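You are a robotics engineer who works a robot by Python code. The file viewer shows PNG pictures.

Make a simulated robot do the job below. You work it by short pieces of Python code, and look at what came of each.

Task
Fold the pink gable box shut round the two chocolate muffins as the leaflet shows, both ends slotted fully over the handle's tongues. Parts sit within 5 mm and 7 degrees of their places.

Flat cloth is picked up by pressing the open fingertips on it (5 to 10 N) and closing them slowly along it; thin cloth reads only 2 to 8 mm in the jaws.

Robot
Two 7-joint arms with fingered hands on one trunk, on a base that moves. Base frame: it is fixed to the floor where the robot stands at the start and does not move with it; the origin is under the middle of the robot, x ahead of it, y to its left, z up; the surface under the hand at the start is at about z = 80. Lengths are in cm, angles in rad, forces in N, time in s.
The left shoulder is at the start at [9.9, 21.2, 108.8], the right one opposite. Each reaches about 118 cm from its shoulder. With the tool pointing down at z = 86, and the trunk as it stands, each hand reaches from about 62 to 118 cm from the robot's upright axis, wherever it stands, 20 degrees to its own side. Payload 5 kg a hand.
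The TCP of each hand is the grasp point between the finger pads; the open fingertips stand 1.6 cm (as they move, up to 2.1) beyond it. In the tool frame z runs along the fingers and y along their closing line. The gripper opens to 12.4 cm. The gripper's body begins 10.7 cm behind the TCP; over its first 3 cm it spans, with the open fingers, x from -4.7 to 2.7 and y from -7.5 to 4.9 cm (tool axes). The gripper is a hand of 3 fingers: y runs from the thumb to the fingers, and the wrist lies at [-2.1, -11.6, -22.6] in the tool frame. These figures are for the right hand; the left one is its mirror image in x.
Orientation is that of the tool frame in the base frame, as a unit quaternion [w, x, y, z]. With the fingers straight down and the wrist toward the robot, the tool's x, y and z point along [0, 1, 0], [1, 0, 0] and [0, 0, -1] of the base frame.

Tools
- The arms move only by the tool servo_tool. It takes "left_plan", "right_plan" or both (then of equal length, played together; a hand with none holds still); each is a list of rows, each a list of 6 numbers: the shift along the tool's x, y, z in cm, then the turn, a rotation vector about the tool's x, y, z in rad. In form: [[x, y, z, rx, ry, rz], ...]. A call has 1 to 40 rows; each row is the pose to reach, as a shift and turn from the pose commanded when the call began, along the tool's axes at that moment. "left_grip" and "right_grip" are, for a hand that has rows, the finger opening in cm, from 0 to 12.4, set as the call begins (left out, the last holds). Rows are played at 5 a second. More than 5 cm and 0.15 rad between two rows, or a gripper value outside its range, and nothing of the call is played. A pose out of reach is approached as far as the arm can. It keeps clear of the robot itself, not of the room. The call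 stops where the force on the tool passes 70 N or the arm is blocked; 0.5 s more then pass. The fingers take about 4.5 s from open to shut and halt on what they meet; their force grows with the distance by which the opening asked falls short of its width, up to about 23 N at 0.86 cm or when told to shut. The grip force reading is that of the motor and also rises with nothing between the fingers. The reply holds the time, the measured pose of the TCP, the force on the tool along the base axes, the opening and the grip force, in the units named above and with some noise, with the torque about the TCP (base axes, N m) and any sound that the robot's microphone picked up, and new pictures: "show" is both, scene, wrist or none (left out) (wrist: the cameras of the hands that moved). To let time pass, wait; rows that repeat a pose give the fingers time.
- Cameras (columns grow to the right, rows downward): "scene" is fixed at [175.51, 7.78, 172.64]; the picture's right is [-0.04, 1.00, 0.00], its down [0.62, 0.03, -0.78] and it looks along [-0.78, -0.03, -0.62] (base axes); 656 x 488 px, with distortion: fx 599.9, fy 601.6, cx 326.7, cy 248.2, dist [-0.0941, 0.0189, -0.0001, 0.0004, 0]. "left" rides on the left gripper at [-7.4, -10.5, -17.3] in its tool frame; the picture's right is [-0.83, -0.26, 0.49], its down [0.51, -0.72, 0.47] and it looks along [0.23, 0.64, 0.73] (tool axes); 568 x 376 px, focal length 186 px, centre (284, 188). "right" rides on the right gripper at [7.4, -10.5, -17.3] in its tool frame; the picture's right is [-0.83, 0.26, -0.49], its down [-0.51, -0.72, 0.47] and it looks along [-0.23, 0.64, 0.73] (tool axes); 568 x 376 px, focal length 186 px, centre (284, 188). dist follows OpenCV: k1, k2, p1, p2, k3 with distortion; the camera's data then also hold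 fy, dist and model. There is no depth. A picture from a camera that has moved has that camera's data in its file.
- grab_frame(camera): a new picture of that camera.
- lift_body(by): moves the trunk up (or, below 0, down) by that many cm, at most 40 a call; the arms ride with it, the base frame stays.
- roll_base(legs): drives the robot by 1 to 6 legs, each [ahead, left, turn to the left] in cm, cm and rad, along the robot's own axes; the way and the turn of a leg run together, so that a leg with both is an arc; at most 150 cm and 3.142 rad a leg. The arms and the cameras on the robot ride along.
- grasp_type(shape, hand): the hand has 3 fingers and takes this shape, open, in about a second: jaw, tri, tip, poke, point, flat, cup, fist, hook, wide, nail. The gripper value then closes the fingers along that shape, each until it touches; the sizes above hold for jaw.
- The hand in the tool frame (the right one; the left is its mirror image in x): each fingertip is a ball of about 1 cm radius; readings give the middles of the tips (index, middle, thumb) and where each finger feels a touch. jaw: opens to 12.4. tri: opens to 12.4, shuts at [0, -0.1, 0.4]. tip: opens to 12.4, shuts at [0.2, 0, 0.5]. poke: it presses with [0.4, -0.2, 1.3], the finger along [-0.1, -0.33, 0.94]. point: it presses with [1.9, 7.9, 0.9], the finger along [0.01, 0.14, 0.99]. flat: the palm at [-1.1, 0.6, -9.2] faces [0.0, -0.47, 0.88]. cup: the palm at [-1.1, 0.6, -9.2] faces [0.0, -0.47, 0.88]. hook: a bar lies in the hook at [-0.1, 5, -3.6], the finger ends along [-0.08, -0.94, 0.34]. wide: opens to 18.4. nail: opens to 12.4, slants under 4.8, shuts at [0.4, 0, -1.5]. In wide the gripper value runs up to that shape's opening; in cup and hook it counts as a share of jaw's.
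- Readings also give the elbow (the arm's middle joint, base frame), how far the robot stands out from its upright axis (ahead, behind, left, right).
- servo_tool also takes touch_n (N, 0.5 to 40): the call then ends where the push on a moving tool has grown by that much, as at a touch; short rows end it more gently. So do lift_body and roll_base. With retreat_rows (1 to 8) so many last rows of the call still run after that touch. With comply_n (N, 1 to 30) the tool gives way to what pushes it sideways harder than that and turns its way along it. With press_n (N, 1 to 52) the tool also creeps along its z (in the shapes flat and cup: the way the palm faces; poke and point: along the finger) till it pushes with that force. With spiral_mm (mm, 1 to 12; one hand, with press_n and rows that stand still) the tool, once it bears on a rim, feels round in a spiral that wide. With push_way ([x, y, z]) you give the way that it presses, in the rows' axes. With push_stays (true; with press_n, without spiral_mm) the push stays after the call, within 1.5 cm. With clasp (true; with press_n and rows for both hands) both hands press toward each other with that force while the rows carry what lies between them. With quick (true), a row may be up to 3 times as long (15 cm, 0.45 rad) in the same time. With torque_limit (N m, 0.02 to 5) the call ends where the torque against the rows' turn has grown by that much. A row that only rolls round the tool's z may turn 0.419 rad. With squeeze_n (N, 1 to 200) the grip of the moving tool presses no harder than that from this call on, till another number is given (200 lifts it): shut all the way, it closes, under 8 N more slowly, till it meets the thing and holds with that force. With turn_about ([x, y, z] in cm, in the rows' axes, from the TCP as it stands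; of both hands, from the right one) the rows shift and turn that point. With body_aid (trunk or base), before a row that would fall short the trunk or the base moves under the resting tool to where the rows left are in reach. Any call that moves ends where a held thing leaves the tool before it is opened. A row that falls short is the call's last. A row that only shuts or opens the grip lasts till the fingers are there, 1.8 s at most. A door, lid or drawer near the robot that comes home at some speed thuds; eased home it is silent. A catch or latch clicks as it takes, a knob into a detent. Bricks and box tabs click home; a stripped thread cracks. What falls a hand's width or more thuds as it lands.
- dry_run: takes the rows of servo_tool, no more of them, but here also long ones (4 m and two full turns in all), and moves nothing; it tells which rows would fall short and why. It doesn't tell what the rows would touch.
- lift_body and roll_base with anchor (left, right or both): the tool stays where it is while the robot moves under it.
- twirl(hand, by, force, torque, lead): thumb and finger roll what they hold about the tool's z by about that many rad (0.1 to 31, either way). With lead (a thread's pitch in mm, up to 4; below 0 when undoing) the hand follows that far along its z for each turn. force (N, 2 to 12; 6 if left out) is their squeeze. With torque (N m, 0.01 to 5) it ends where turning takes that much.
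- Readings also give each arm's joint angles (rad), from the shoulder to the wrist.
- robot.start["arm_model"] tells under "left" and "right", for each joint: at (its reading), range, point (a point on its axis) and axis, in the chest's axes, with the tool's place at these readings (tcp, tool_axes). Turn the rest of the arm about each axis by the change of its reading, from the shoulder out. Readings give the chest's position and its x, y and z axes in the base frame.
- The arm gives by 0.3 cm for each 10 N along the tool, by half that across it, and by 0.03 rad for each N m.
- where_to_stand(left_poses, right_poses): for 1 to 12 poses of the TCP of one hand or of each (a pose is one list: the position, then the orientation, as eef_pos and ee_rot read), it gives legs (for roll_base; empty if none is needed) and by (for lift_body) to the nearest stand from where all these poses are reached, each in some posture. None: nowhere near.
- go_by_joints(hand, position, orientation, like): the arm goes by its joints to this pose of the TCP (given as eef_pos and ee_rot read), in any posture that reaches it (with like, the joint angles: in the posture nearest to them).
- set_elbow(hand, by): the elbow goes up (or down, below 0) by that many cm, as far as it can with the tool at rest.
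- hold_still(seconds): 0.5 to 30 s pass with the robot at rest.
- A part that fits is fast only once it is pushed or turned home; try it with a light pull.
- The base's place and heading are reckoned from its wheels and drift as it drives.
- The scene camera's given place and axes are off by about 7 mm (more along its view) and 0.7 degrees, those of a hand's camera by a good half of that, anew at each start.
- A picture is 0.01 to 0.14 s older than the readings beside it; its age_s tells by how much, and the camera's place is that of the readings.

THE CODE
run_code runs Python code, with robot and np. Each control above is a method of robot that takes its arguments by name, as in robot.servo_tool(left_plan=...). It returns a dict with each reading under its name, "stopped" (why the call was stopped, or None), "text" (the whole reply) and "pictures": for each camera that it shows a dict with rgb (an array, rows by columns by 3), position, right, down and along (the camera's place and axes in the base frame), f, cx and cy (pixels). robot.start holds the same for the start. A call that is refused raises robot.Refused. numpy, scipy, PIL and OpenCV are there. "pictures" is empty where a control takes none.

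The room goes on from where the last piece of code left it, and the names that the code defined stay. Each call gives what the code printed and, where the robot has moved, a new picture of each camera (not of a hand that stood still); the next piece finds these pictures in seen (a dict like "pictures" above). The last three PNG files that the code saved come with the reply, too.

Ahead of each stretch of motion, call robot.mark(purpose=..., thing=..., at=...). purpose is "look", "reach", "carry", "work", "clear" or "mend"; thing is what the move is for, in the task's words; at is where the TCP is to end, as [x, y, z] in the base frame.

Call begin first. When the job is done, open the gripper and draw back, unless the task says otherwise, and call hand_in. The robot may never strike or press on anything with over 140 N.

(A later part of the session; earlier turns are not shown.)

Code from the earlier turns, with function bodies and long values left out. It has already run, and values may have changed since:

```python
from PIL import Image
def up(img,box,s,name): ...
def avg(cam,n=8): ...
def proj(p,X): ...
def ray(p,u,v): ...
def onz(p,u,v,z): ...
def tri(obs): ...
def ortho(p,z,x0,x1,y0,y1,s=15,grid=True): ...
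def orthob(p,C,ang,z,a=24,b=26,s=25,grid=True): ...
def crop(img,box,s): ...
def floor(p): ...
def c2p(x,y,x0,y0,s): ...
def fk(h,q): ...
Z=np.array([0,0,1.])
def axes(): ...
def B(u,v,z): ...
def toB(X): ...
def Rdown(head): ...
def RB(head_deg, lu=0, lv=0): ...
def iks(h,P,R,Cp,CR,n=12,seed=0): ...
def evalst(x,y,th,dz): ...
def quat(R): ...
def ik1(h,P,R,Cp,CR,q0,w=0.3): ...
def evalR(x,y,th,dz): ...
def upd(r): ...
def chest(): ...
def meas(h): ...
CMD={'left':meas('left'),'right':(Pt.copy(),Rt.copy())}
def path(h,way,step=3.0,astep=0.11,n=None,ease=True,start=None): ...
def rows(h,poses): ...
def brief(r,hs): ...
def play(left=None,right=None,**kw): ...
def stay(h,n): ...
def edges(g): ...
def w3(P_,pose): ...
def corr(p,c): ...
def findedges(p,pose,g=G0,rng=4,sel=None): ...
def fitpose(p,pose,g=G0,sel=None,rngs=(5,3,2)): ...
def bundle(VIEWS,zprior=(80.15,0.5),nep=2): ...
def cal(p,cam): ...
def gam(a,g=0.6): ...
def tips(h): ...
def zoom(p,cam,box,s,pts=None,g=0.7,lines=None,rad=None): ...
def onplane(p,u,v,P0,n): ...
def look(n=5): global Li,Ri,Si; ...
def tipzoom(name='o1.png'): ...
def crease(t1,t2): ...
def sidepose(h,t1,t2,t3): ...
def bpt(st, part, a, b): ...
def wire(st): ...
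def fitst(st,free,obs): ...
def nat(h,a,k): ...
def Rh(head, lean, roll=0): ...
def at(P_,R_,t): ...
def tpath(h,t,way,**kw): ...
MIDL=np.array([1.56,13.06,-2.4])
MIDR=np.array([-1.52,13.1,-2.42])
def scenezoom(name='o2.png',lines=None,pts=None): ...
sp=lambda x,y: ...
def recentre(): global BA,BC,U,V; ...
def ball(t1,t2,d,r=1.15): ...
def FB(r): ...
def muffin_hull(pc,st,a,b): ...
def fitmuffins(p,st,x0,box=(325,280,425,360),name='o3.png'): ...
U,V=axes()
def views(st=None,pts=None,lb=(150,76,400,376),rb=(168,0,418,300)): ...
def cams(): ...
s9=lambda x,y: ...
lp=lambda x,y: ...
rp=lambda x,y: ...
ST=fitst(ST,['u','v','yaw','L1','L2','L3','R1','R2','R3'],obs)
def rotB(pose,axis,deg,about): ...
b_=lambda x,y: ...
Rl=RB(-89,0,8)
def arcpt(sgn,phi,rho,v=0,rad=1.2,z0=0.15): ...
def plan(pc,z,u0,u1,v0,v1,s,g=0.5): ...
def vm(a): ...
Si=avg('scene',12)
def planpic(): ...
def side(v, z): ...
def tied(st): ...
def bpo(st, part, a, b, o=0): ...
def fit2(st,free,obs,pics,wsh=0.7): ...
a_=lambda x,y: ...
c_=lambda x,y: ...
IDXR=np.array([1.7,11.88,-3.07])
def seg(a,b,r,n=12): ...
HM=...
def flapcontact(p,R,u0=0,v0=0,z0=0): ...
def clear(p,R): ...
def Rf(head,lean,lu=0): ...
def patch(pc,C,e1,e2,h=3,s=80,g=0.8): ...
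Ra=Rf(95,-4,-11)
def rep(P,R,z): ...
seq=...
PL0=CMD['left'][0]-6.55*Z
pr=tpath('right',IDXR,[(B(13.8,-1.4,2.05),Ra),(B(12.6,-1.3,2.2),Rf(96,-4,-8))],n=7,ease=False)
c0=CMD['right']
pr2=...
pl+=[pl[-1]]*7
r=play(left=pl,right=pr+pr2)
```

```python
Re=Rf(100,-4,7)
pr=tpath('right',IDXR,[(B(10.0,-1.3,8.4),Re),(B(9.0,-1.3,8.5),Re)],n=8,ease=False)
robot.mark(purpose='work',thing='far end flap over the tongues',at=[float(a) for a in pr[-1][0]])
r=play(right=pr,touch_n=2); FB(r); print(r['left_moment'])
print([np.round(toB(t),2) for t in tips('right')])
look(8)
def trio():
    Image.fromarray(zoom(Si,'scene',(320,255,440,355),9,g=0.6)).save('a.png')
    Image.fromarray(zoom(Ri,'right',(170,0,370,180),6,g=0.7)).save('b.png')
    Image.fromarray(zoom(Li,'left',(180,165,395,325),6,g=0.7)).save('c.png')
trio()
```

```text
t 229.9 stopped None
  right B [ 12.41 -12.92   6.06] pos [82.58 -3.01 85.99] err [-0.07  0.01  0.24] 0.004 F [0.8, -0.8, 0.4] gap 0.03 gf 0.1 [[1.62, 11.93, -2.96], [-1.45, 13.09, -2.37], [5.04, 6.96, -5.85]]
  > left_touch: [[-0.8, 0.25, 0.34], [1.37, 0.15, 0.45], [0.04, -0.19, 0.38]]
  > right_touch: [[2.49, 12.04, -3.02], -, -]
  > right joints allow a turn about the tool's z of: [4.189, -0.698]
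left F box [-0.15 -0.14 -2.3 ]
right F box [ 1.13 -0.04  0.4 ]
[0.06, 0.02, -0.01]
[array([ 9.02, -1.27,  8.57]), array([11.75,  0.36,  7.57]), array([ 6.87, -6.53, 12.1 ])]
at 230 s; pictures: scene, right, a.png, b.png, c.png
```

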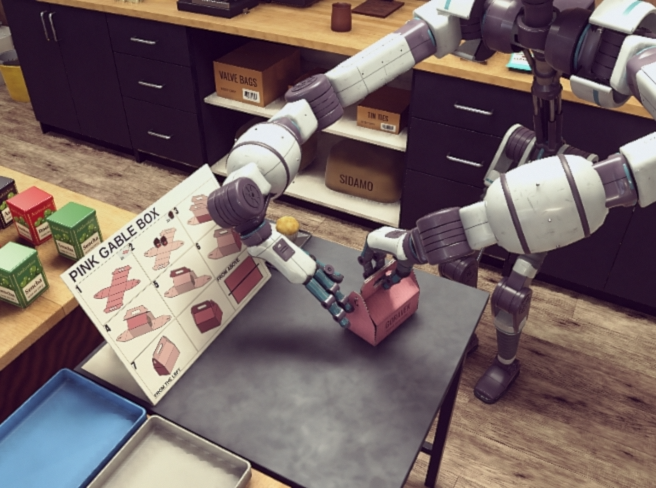

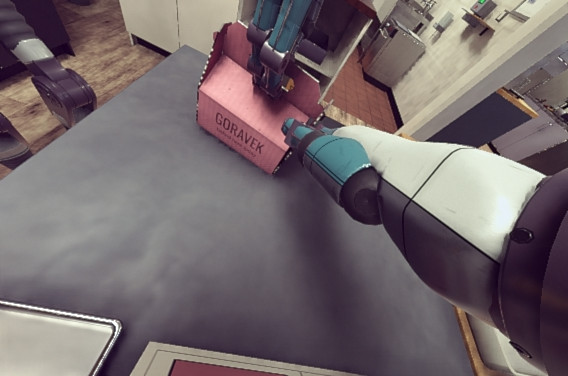

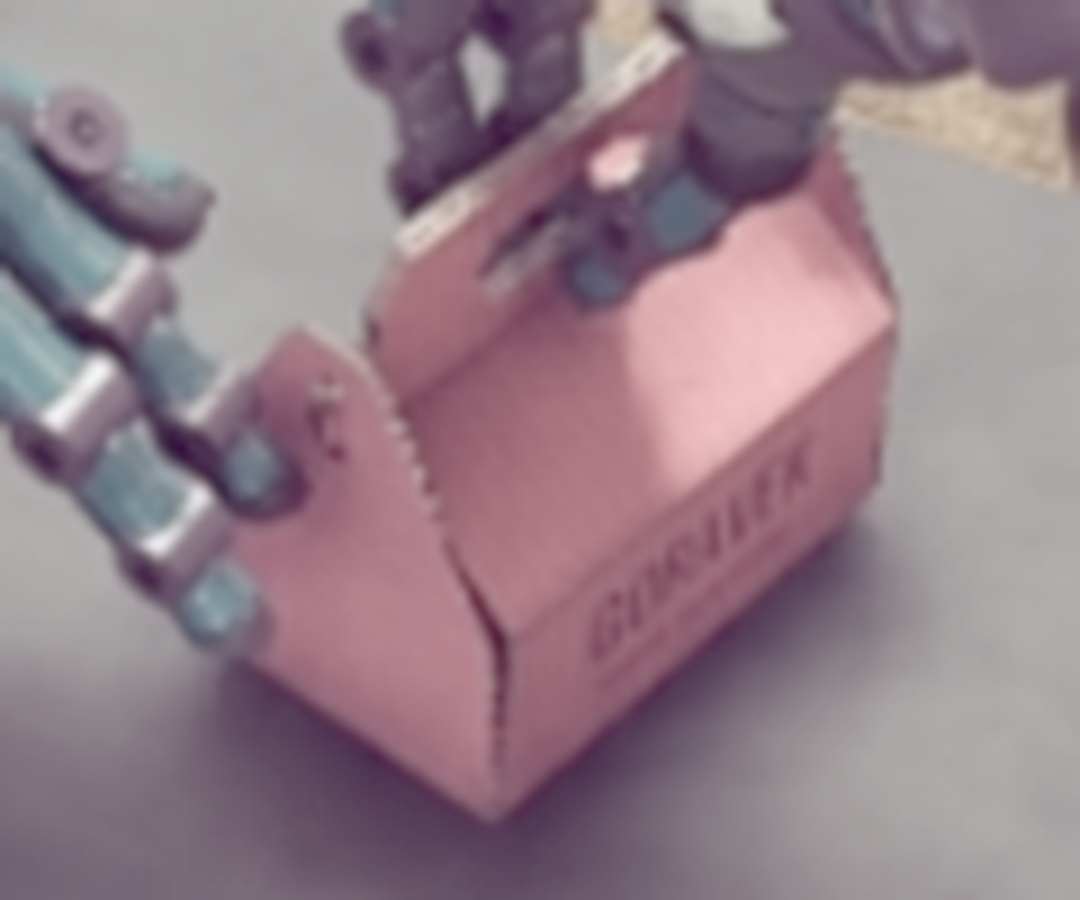

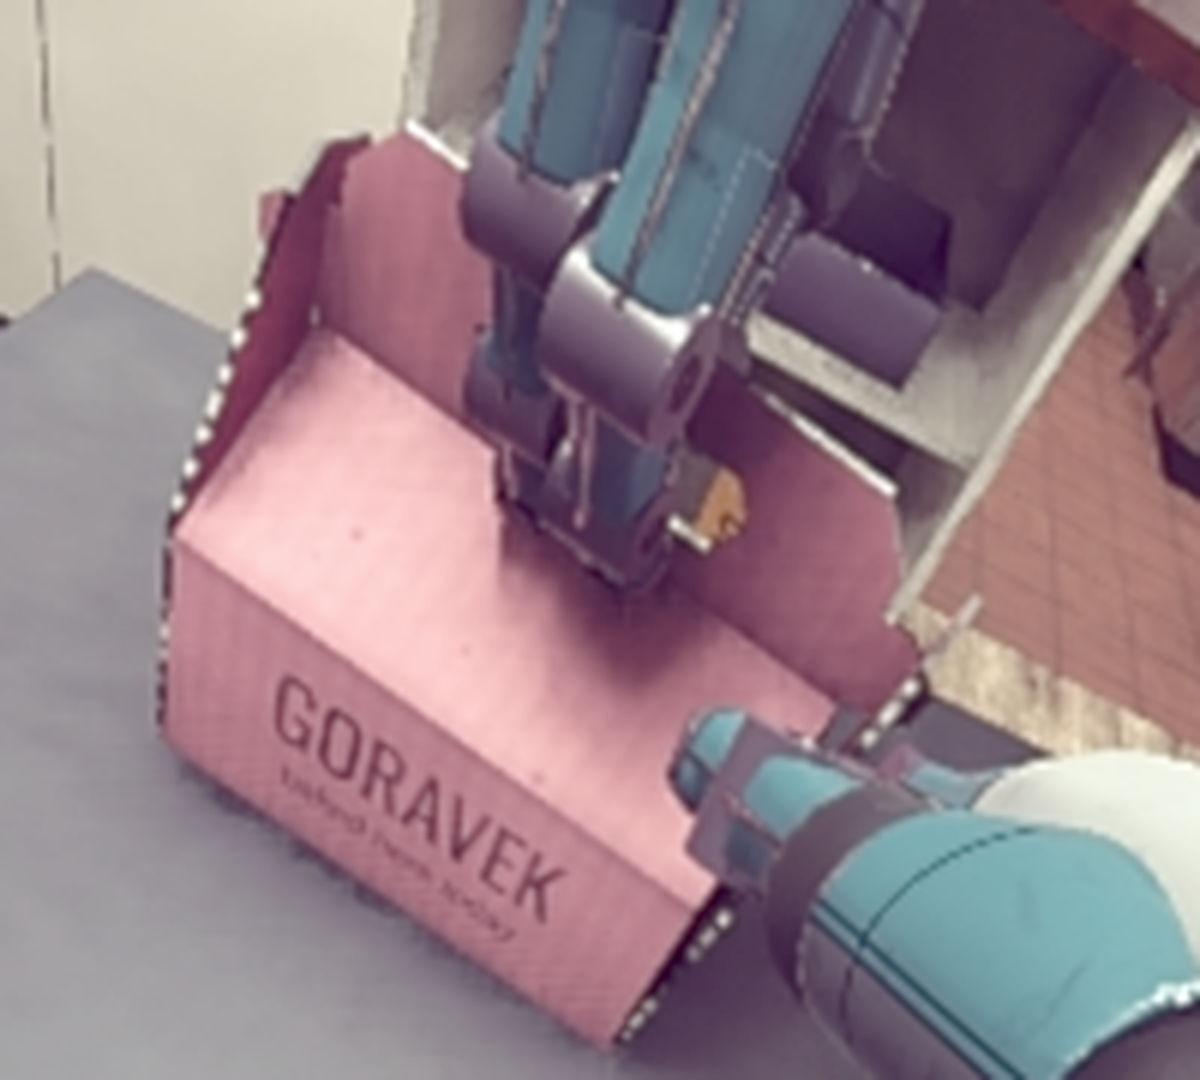

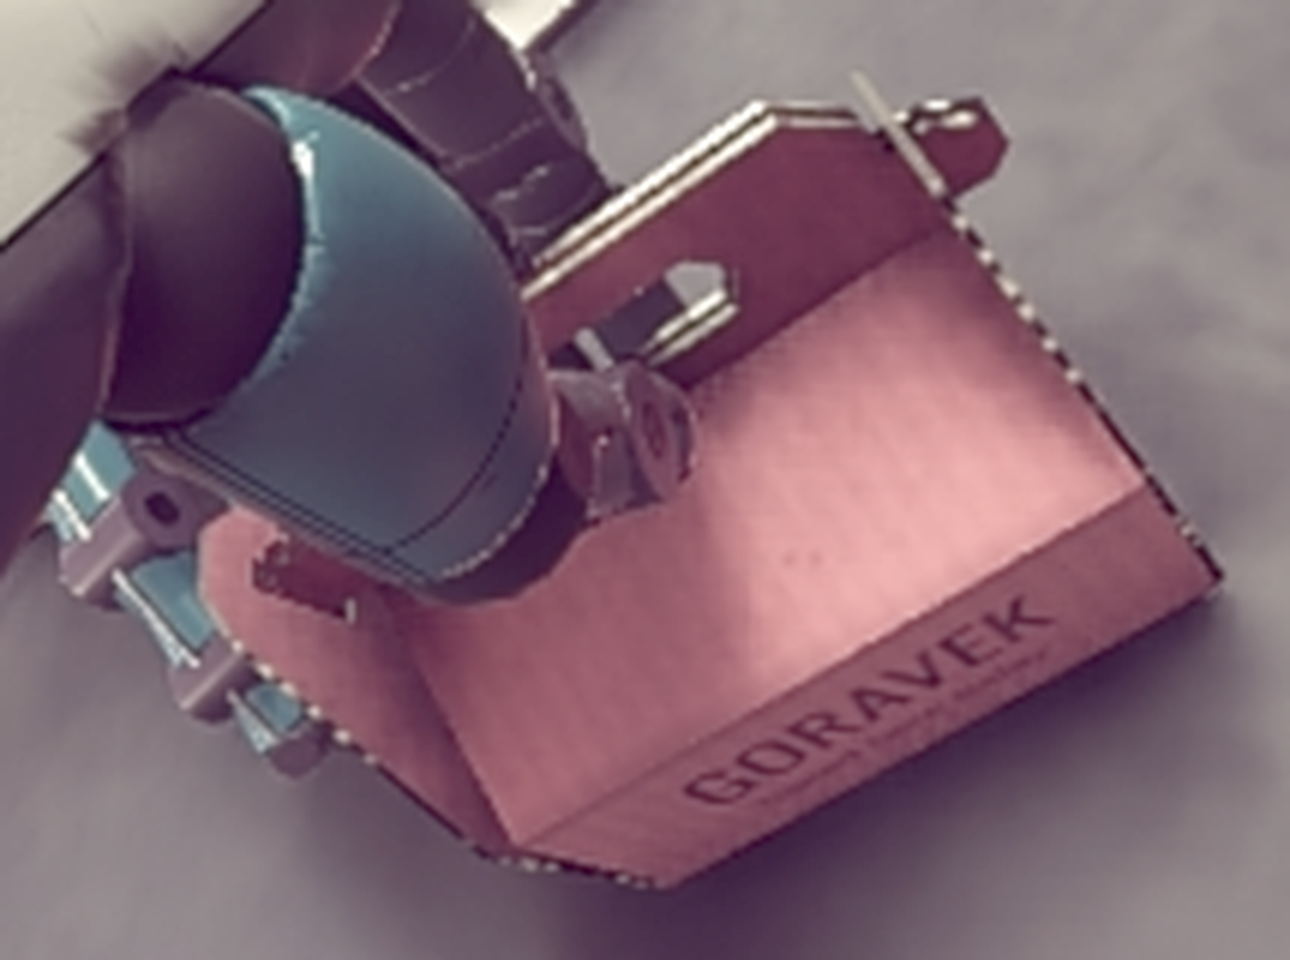

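```python
pr=tpath('right',IDXR,[(B(7.6,-1.3,8.55),Re)],n=10,ease=False)
robot.mark(purpose='work',thing='far end flap over the tongues',at=[float(a) for a in pr[-1][0]])
r=play(right=pr,touch_n=4); FB(r); print(r['left_moment'])
print([np.round(toB(t),2) for t in tips('right')])
look(8); trio()
```

```text
t 232.7 stopped stopped in row 10 (right hand): the force on the tool changed by as much as was asked; the commanded pose now lies on the row's line, as far along as the tool got
  right B [ 11.37 -12.91   5.97] pos [81.83 -2.29 85.9 ] err [ 0.21 -0.22  0.1 ] 0.021 F [1.8, -4.2, -0.4] gap 0.03 gf 0.0 [[1.57, 11.92, -3.13], [-1.45, 13.09, -2.37], [5.04, 6.96, -5.85]]
  > left_touch: [[-1.06, 0.3, 0.39], [1.48, 0.07, 0.28], [-0.02, -0.18, 0.35]]
  > right_touch: [[2.21, 12.31, -3.09], -, -]
  > right joints allow a turn about the tool's z of: [4.189, -1.047]
  > stopped in row 10 (right hand): the force on the tool changed by as much as was asked; the commanded pose now lies on the row's line, as far along as the tool got
left F box [-3.38  0.55 -1.4 ]
right F box [ 4.18 -1.85 -0.4 ]
[0.01, 0.0, 0.03]
[array([ 8.27, -1.17,  8.62]), array([10.96,  0.39,  7.44]), array([ 5.96, -6.4 , 12.01])]
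at 233 s; pictures: scene, right, a.png, b.png, c.png
```

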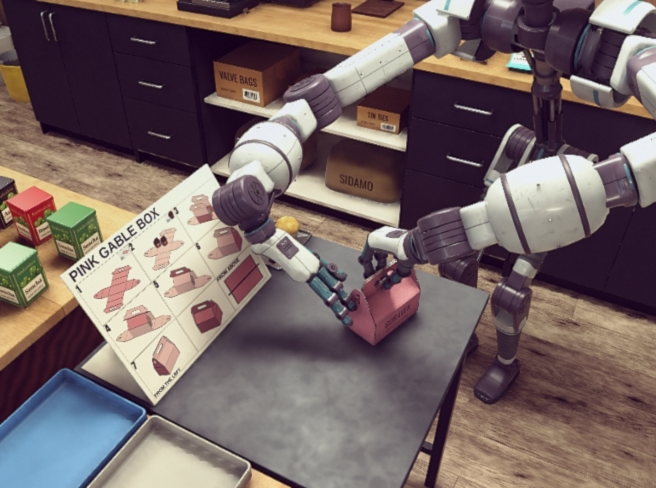

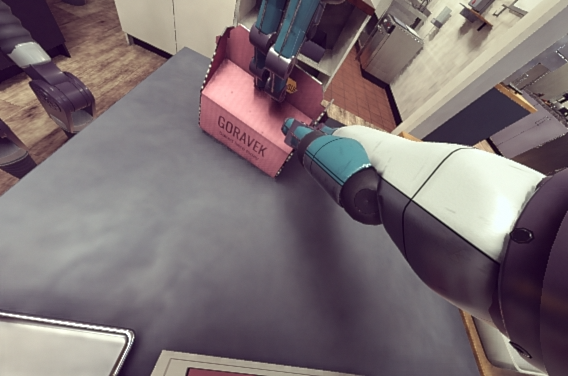

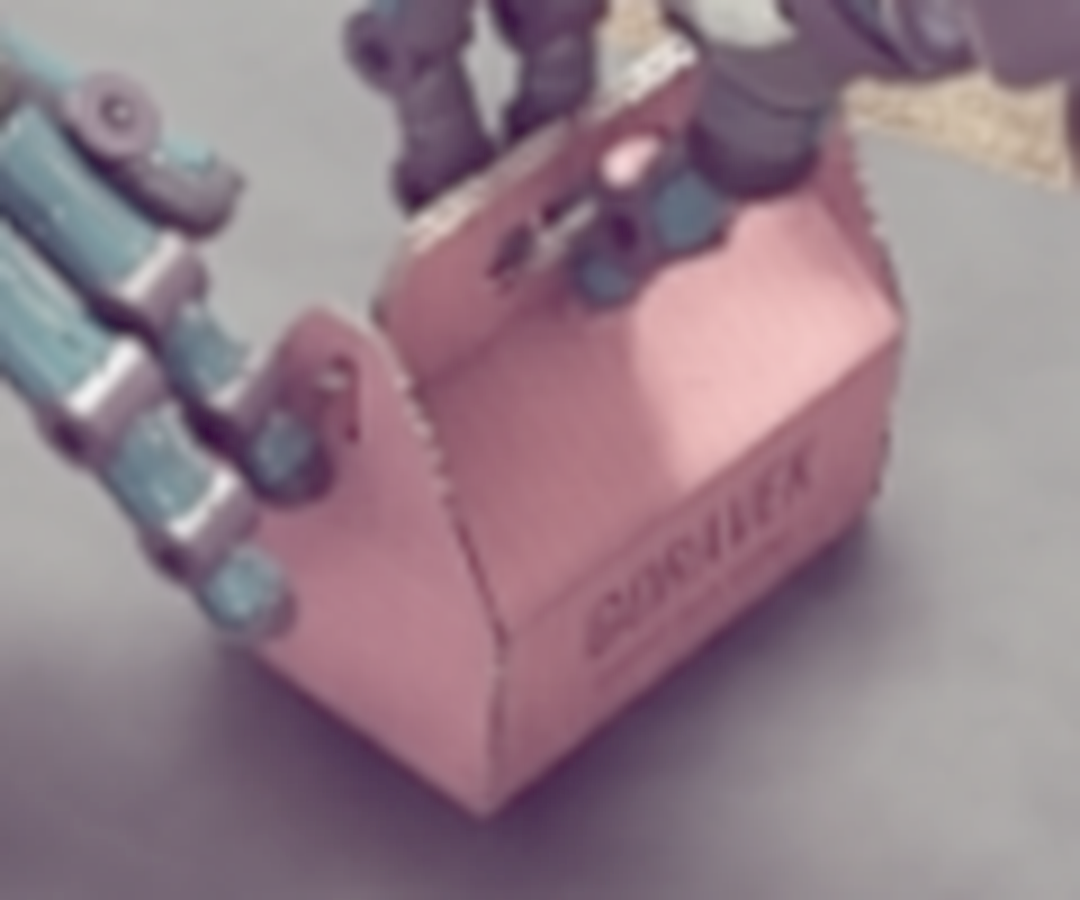

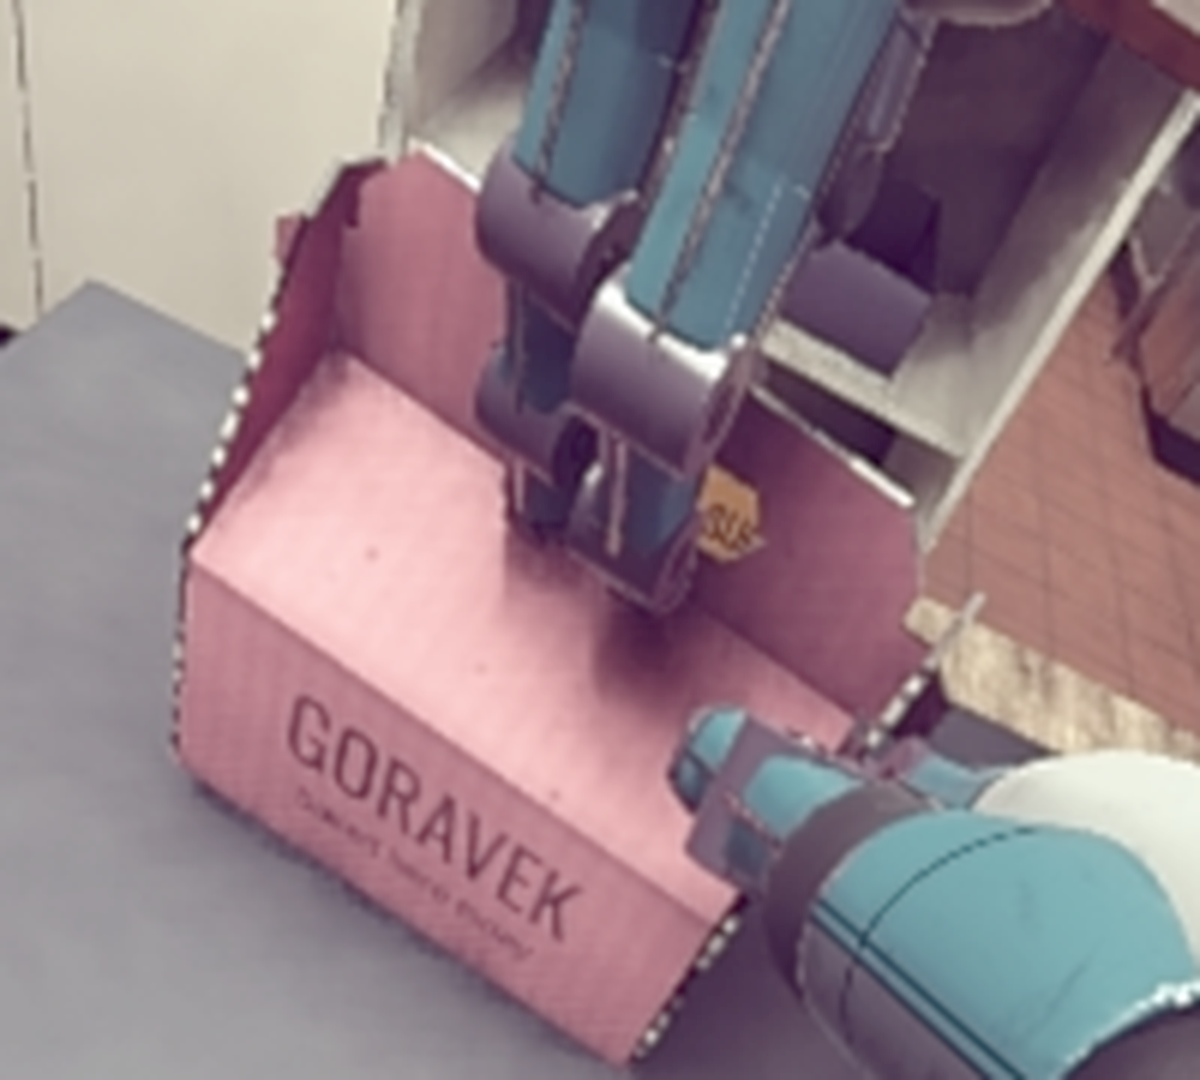

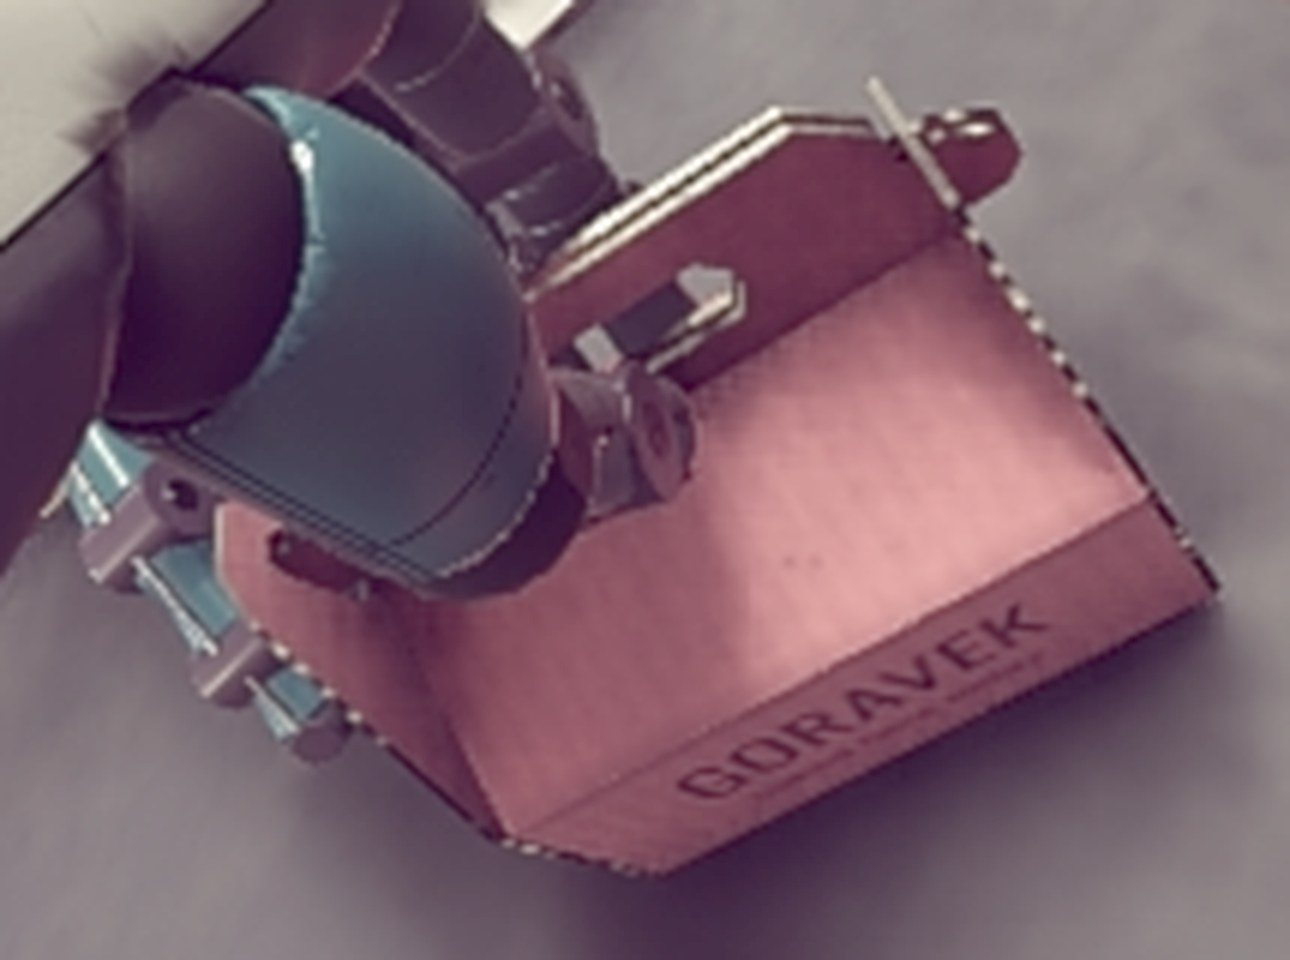

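```python
p0,R0c=CMD['right']
pr=path('right',[(p0-1.2*U-0.3*Z,R0c)],n=10,ease=False)
pl=path('left',[(PL0+0.1*Z,Rl)],n=10,ease=False)
robot.mark(purpose='work',thing='far end flap over the tongues',at=[float(a) for a in pr[-1][0]])
r=play(left=pl,right=pr,touch_n=6.5); FB(r); print(r['left_moment'])
print([np.round(toB(t),2) for t in tips('right')])
look(8); trio()
```

```text
t 235.7 stopped stopped in row 10 (left hand): the force on the tool changed by as much as was asked; the commanded pose now lies on the row's line, as far along as the tool got
  left B [-0.24  0.05 11.08] pos [82.16 15.11 91.01] err [-0.2  -0.01  0.28] 0.004 F [-5.0, 5.3, 0.7] gap 0.29 gf 20.1 [[-0.99, 0.87, 0.52], [1.64, 0.9, 0.41], [-0.01, -1.07, 0.21]]
  right B [ 10.38 -13.03   5.5 ] pos [81.02 -1.71 85.43] err [ 0.07 -0.24 -0.17] 0.044 F [3.8, -5.1, -1.0] gap 0.03 gf 0.1 [[1.95, 11.97, -3.22], [-1.45, 13.09, -2.37], [5.04, 6.96, -5.85]]
  > left_touch: [[-1.0, 0.18, 0.26], [1.6, 0.12, 0.32], [-0.06, -0.14, 0.39]]
  > right_touch: [[2.6, 12.49, -3.12], -, -]
  > left joints allow a turn about the tool's z of: [5.411, -0.524]
  > right joints allow a turn about the tool's z of: [4.014, -1.222]
  > stopped in row 10 (left hand): the force on the tool changed by as much as was asked; the commanded pose now lies on the row's line, as far along as the tool got
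left F box [-7.27  0.47  0.7 ]
right F box [ 6.26 -1.14 -1.  ]
[0.04, -0.02, 0.01]
[array([ 7.43, -1.14,  8.21]), array([10.54,  0.28,  6.86]), array([ 5.3 , -6.25, 11.51])]
at 236 s; pictures: scene, right, a.png, b.png, c.png
```

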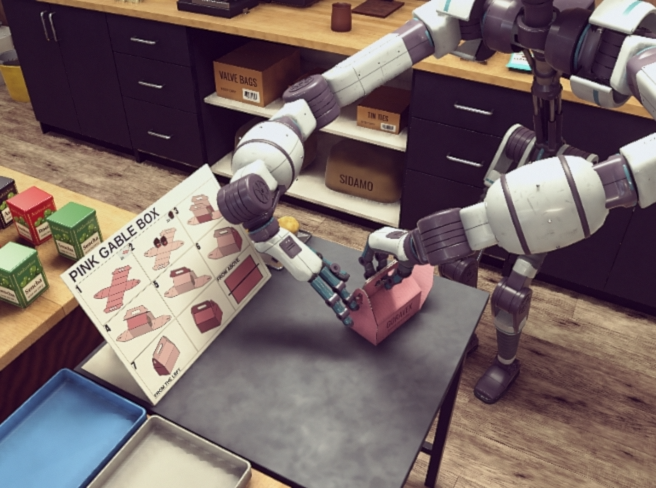

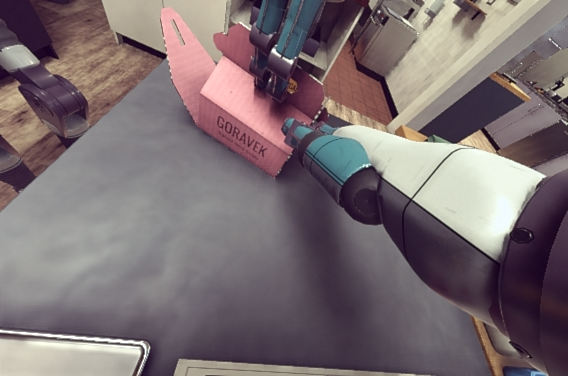

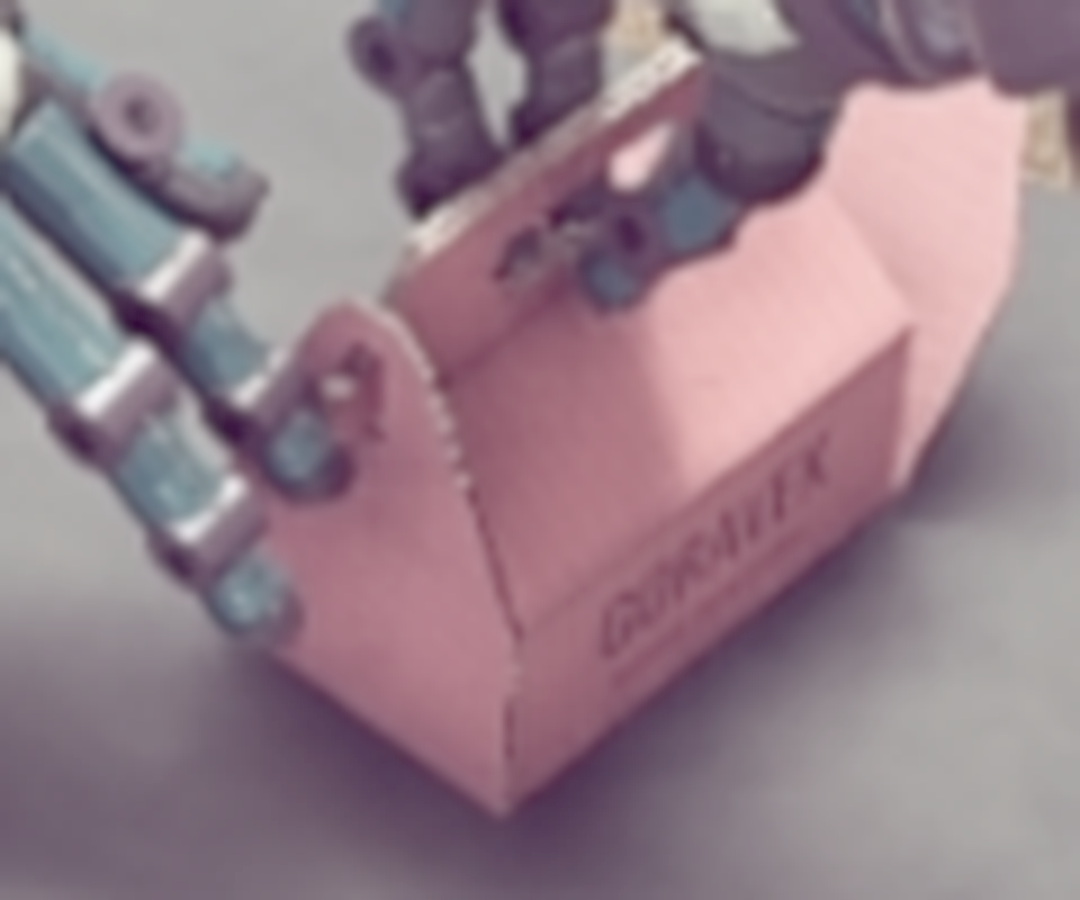

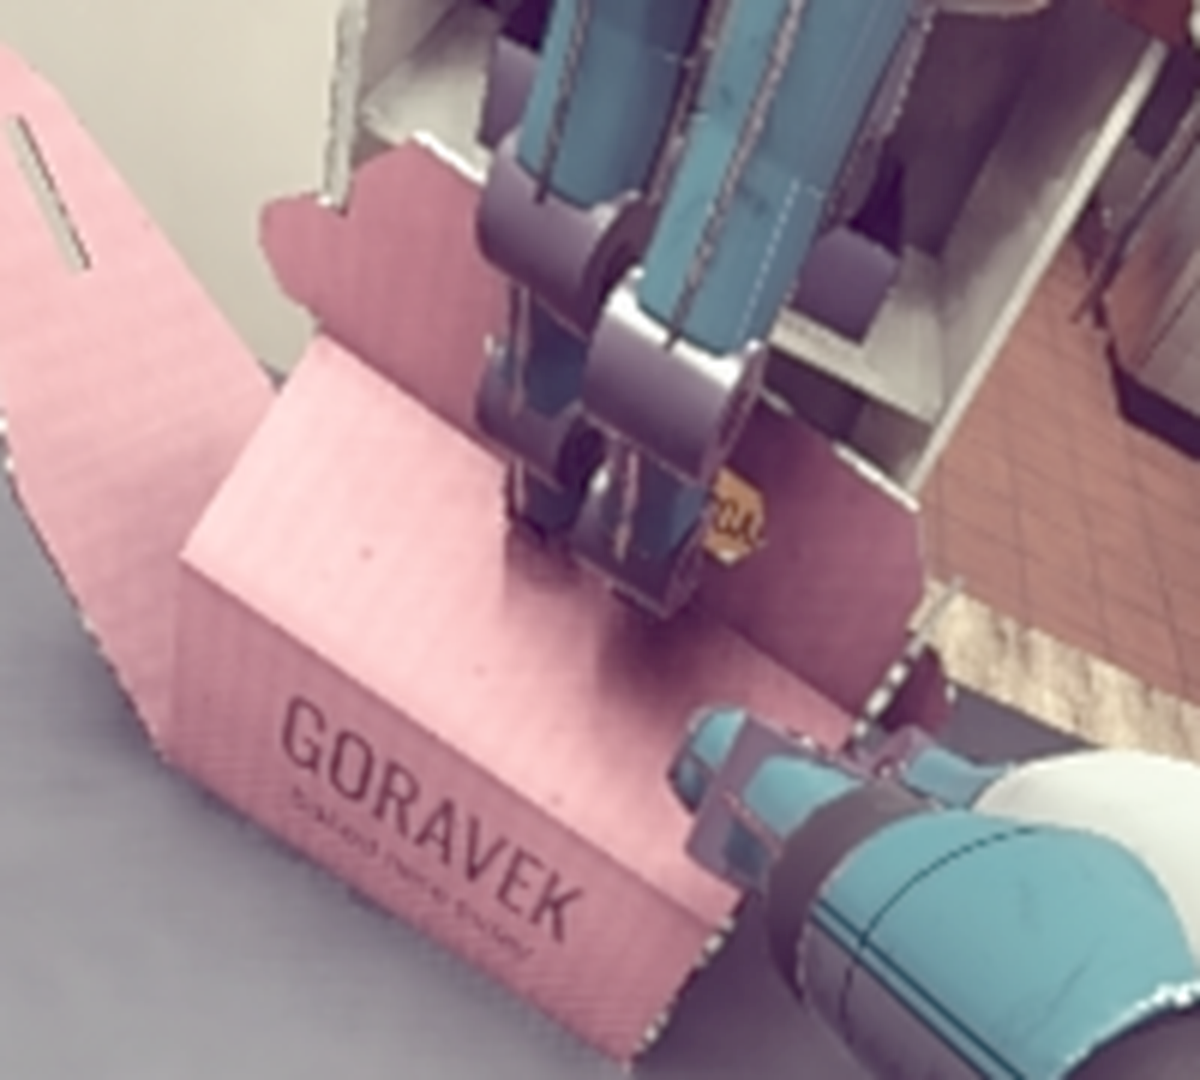

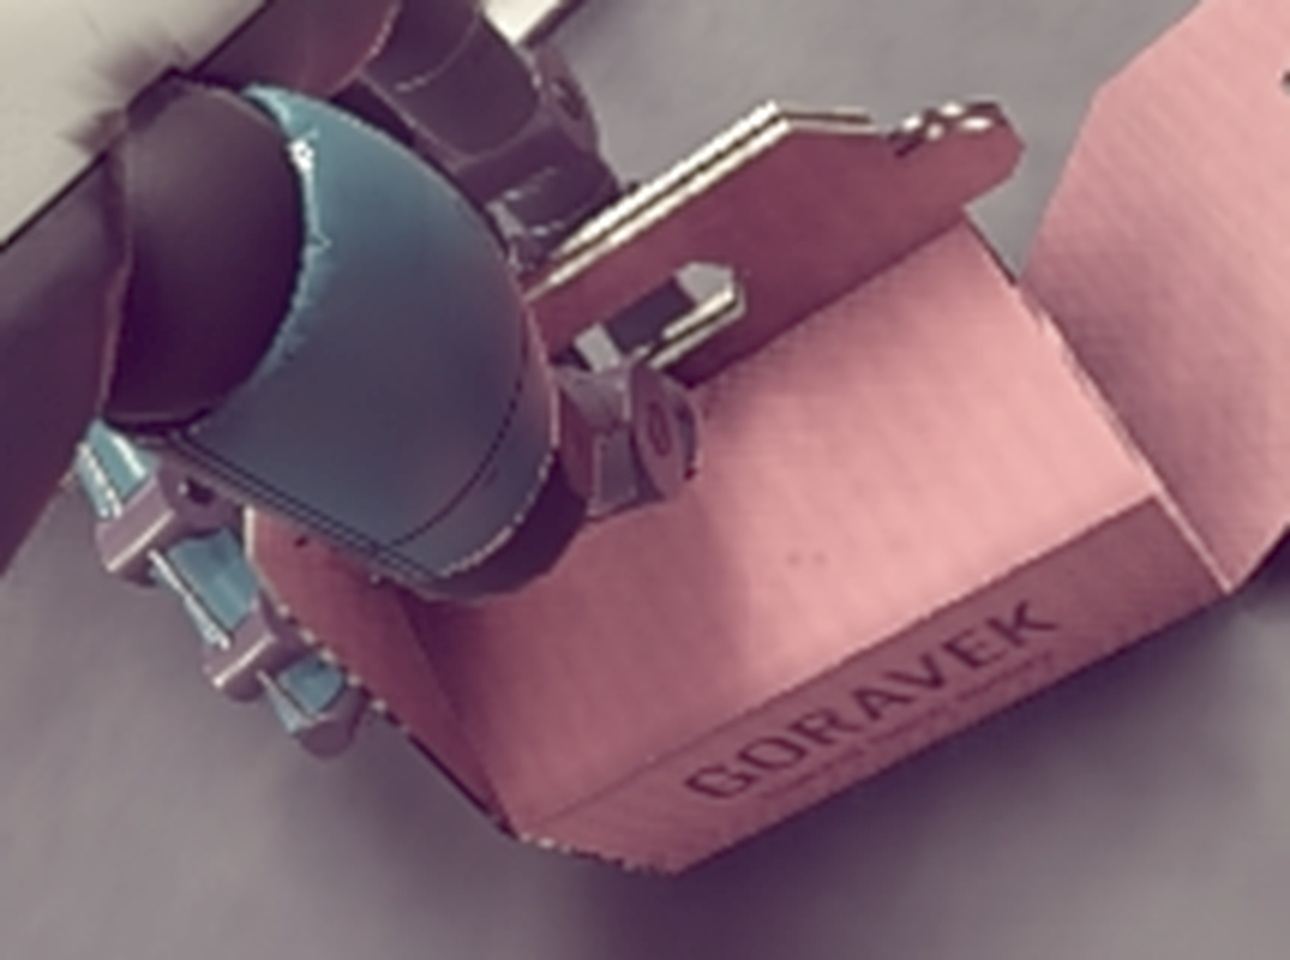

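```python
Rln=Rf(-72,10,0)
lw=[(B(-0.6,0.2,13.0),Rl),(B(-3.5,0.6,16.5),Rl),(B(-15,10,13),Rf(-80,9))]
test=lw+[at(P,Rln,MIDL) for P in[B(-16,7,5.5),B(-14.6,0.5,4.7),arcpt(-1,65,8,0.4),arcpt(-1,90,7.8,0.3),B(-7,0.3,7.9)]]
print(robot.dry_run(left_plan=rows('left',test))['text'].split('\n')[0])
p,R=lw[-1]; print('flat tip at change',np.round(toB(p+R@MIDL),1))
p0,R0c=CMD['right']
pr=path('right',[(p0+1.05*U,R0c)],n=4)
robot.mark(purpose='mend',thing='far end flap of the pink gable box',at=[float(a) for a in pr[-1][0]])
r=play(right=pr+[pr[-1]]*2); FB(r)
print([np.round(toB(t),2) for t in tips('right')],toB(meas('left')[0]))
look(4); trio()
```

```text
every row is in reach
flat tip at change [-11.3  -2.1  17.4]
t 237.4 stopped None
  right B [ 11.18 -12.94   5.55] pos [81.67 -2.18 85.48] err [-0.12  0.25  0.05] 0.03 F [0.6, -0.2, 0.2] gap 11.92 gf 0.1 [[1.73, 11.95, -3.36], [-1.45, 13.09, -2.37], [5.04, 6.96, -5.85]]
  > left_touch: [[-1.04, 0.2, 0.31], [1.58, 0.16, 0.3], [-0.01, -0.24, 0.27]]
  > right joints allow a turn about the tool's z of: [4.189, -1.047]
left F box [-0.63 -0.19 -1.81]
right F box [ 0.53 -0.31  0.4 ]
[array([ 8.11, -1.14,  8.48]), array([10.95,  0.36,  7.04]), array([ 5.89, -6.36, 11.62])] [-1.22594902e-01 -1.30259665e-04  1.11000000e+01]
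at 237 s; pictures: scene, right, a.png, b.png, c.png
```

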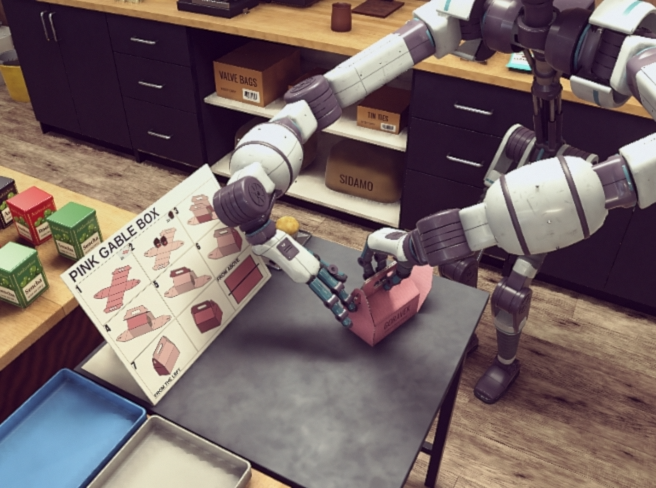

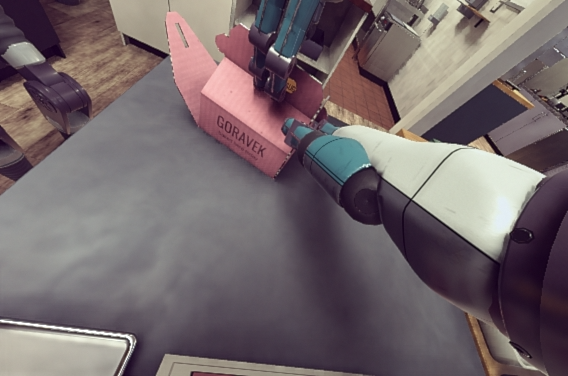

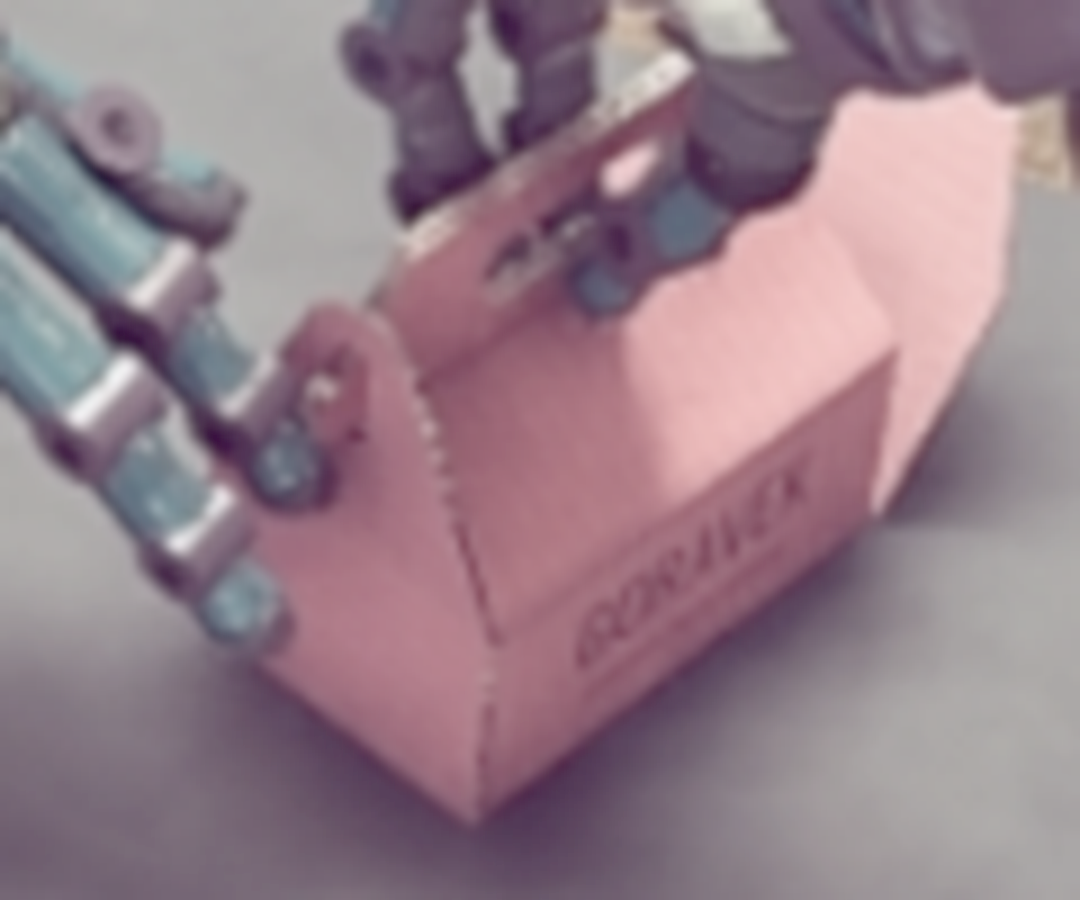

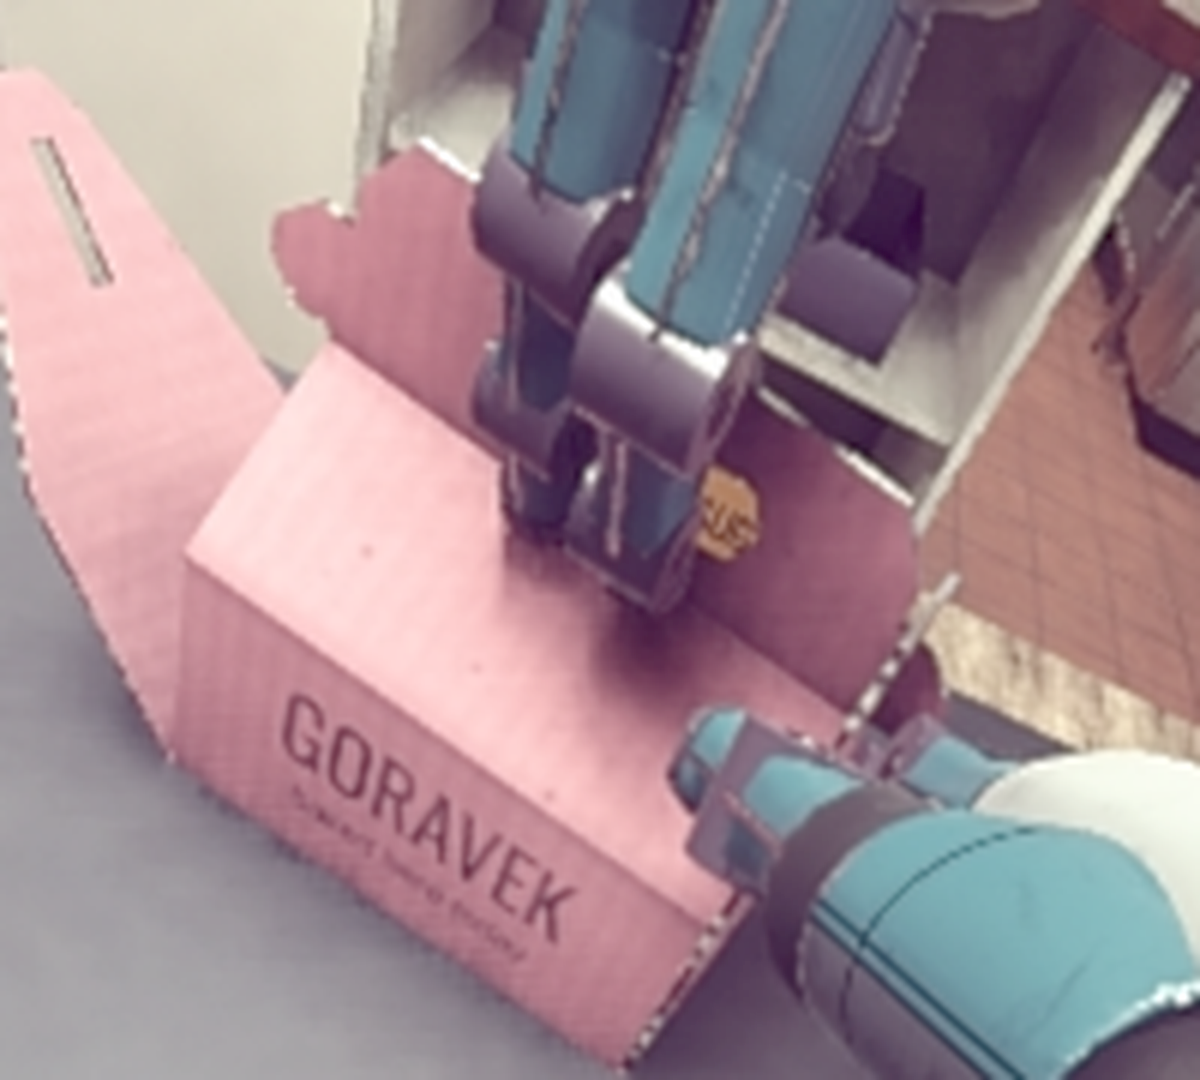

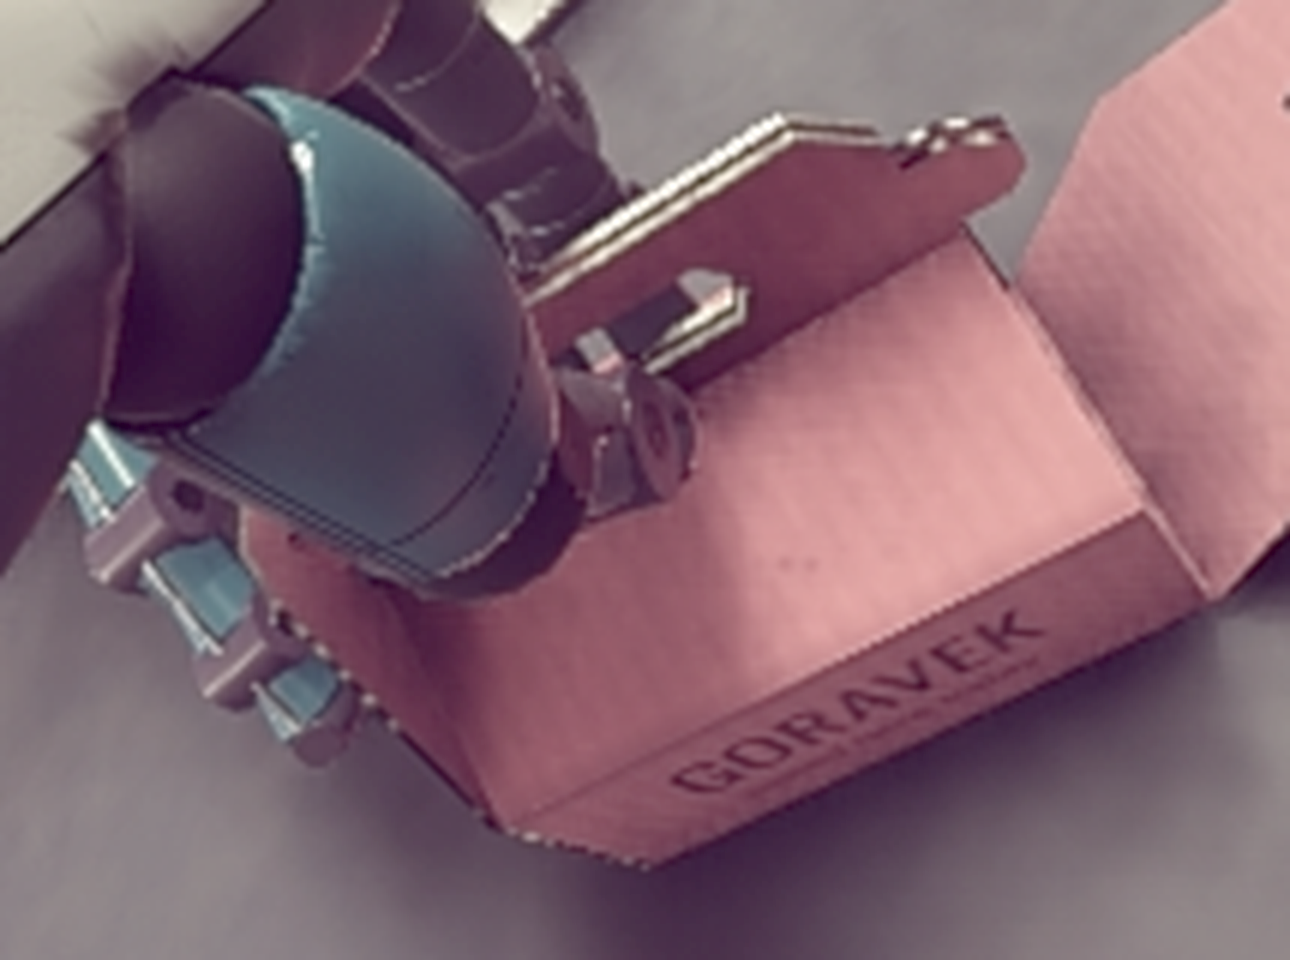

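```python
CMD['right']=meas('right')
p0,R0c=CMD['left']
robot.mark(purpose='clear',thing='handle of the pink gable box',at=[float(a) for a in lw[-1][0]])
r=play(left=path('left',[(p0-0.1*Z,R0c)],n=4),left_grip=3.4)
print(r['left_finger_gap'])
if r['left_finger_gap']>1.2:
    pl=path('left',lw,step=3.0)
    r=play(left=pl); FB(r)
    r=upd(robot.grasp_type(shape='flat',hand='left')); brief(r,['left'])
look(6)
views(dict(ST,z=0,EN=44,EF=90),lb=(150,60,450,360))
```

```text
t 239.7 stopped None
  left B [1.000e-02 2.000e-02 1.095e+01] pos [82.32 14.92 90.88] err [ 0.16 -0.19 -0.03] 0.003 F [0.4, -0.6, 0.3] gap 3.52 gf 0.1 [[-0.81, 2.66, 0.43], [1.59, 2.66, 0.49], [0.01, -2.93, 0.28]]
  > left joints allow a turn about the tool's z of: [5.411, -0.524]
3.52
t 242.1 stopped None
  left B [-14.78  10.13  12.89] pos [78.38 32.39 92.82] err [ 0.25 -0.06 -0.11] 0.007 F [0.7, 0.4, 0.4] gap 3.55 gf 0.0 [[-0.81, 2.66, 0.43], [1.59, 2.66, 0.49], [0.01, -2.93, 0.28]]
  > left joints allow a turn about the tool's z of: [5.585, -0.175]
left F box [0.24 0.77 0.4 ]
right F box [-0.06  0.21  0.2 ]
t 243.0 stopped None
  left B [-14.82  10.12  12.93] pos [78.35 32.41 92.86] err [ 0.22 -0.04 -0.07] 0.007 F [0.5, -0.2, 0.5] gap 11.87 gf 0.0 [[-1.58, 11.59, -2.73], [1.49, 12.57, -1.69], [-5.82, 6.5, -5.72]]
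at 243 s; pictures: scene, left, o1.png, o2.png
```

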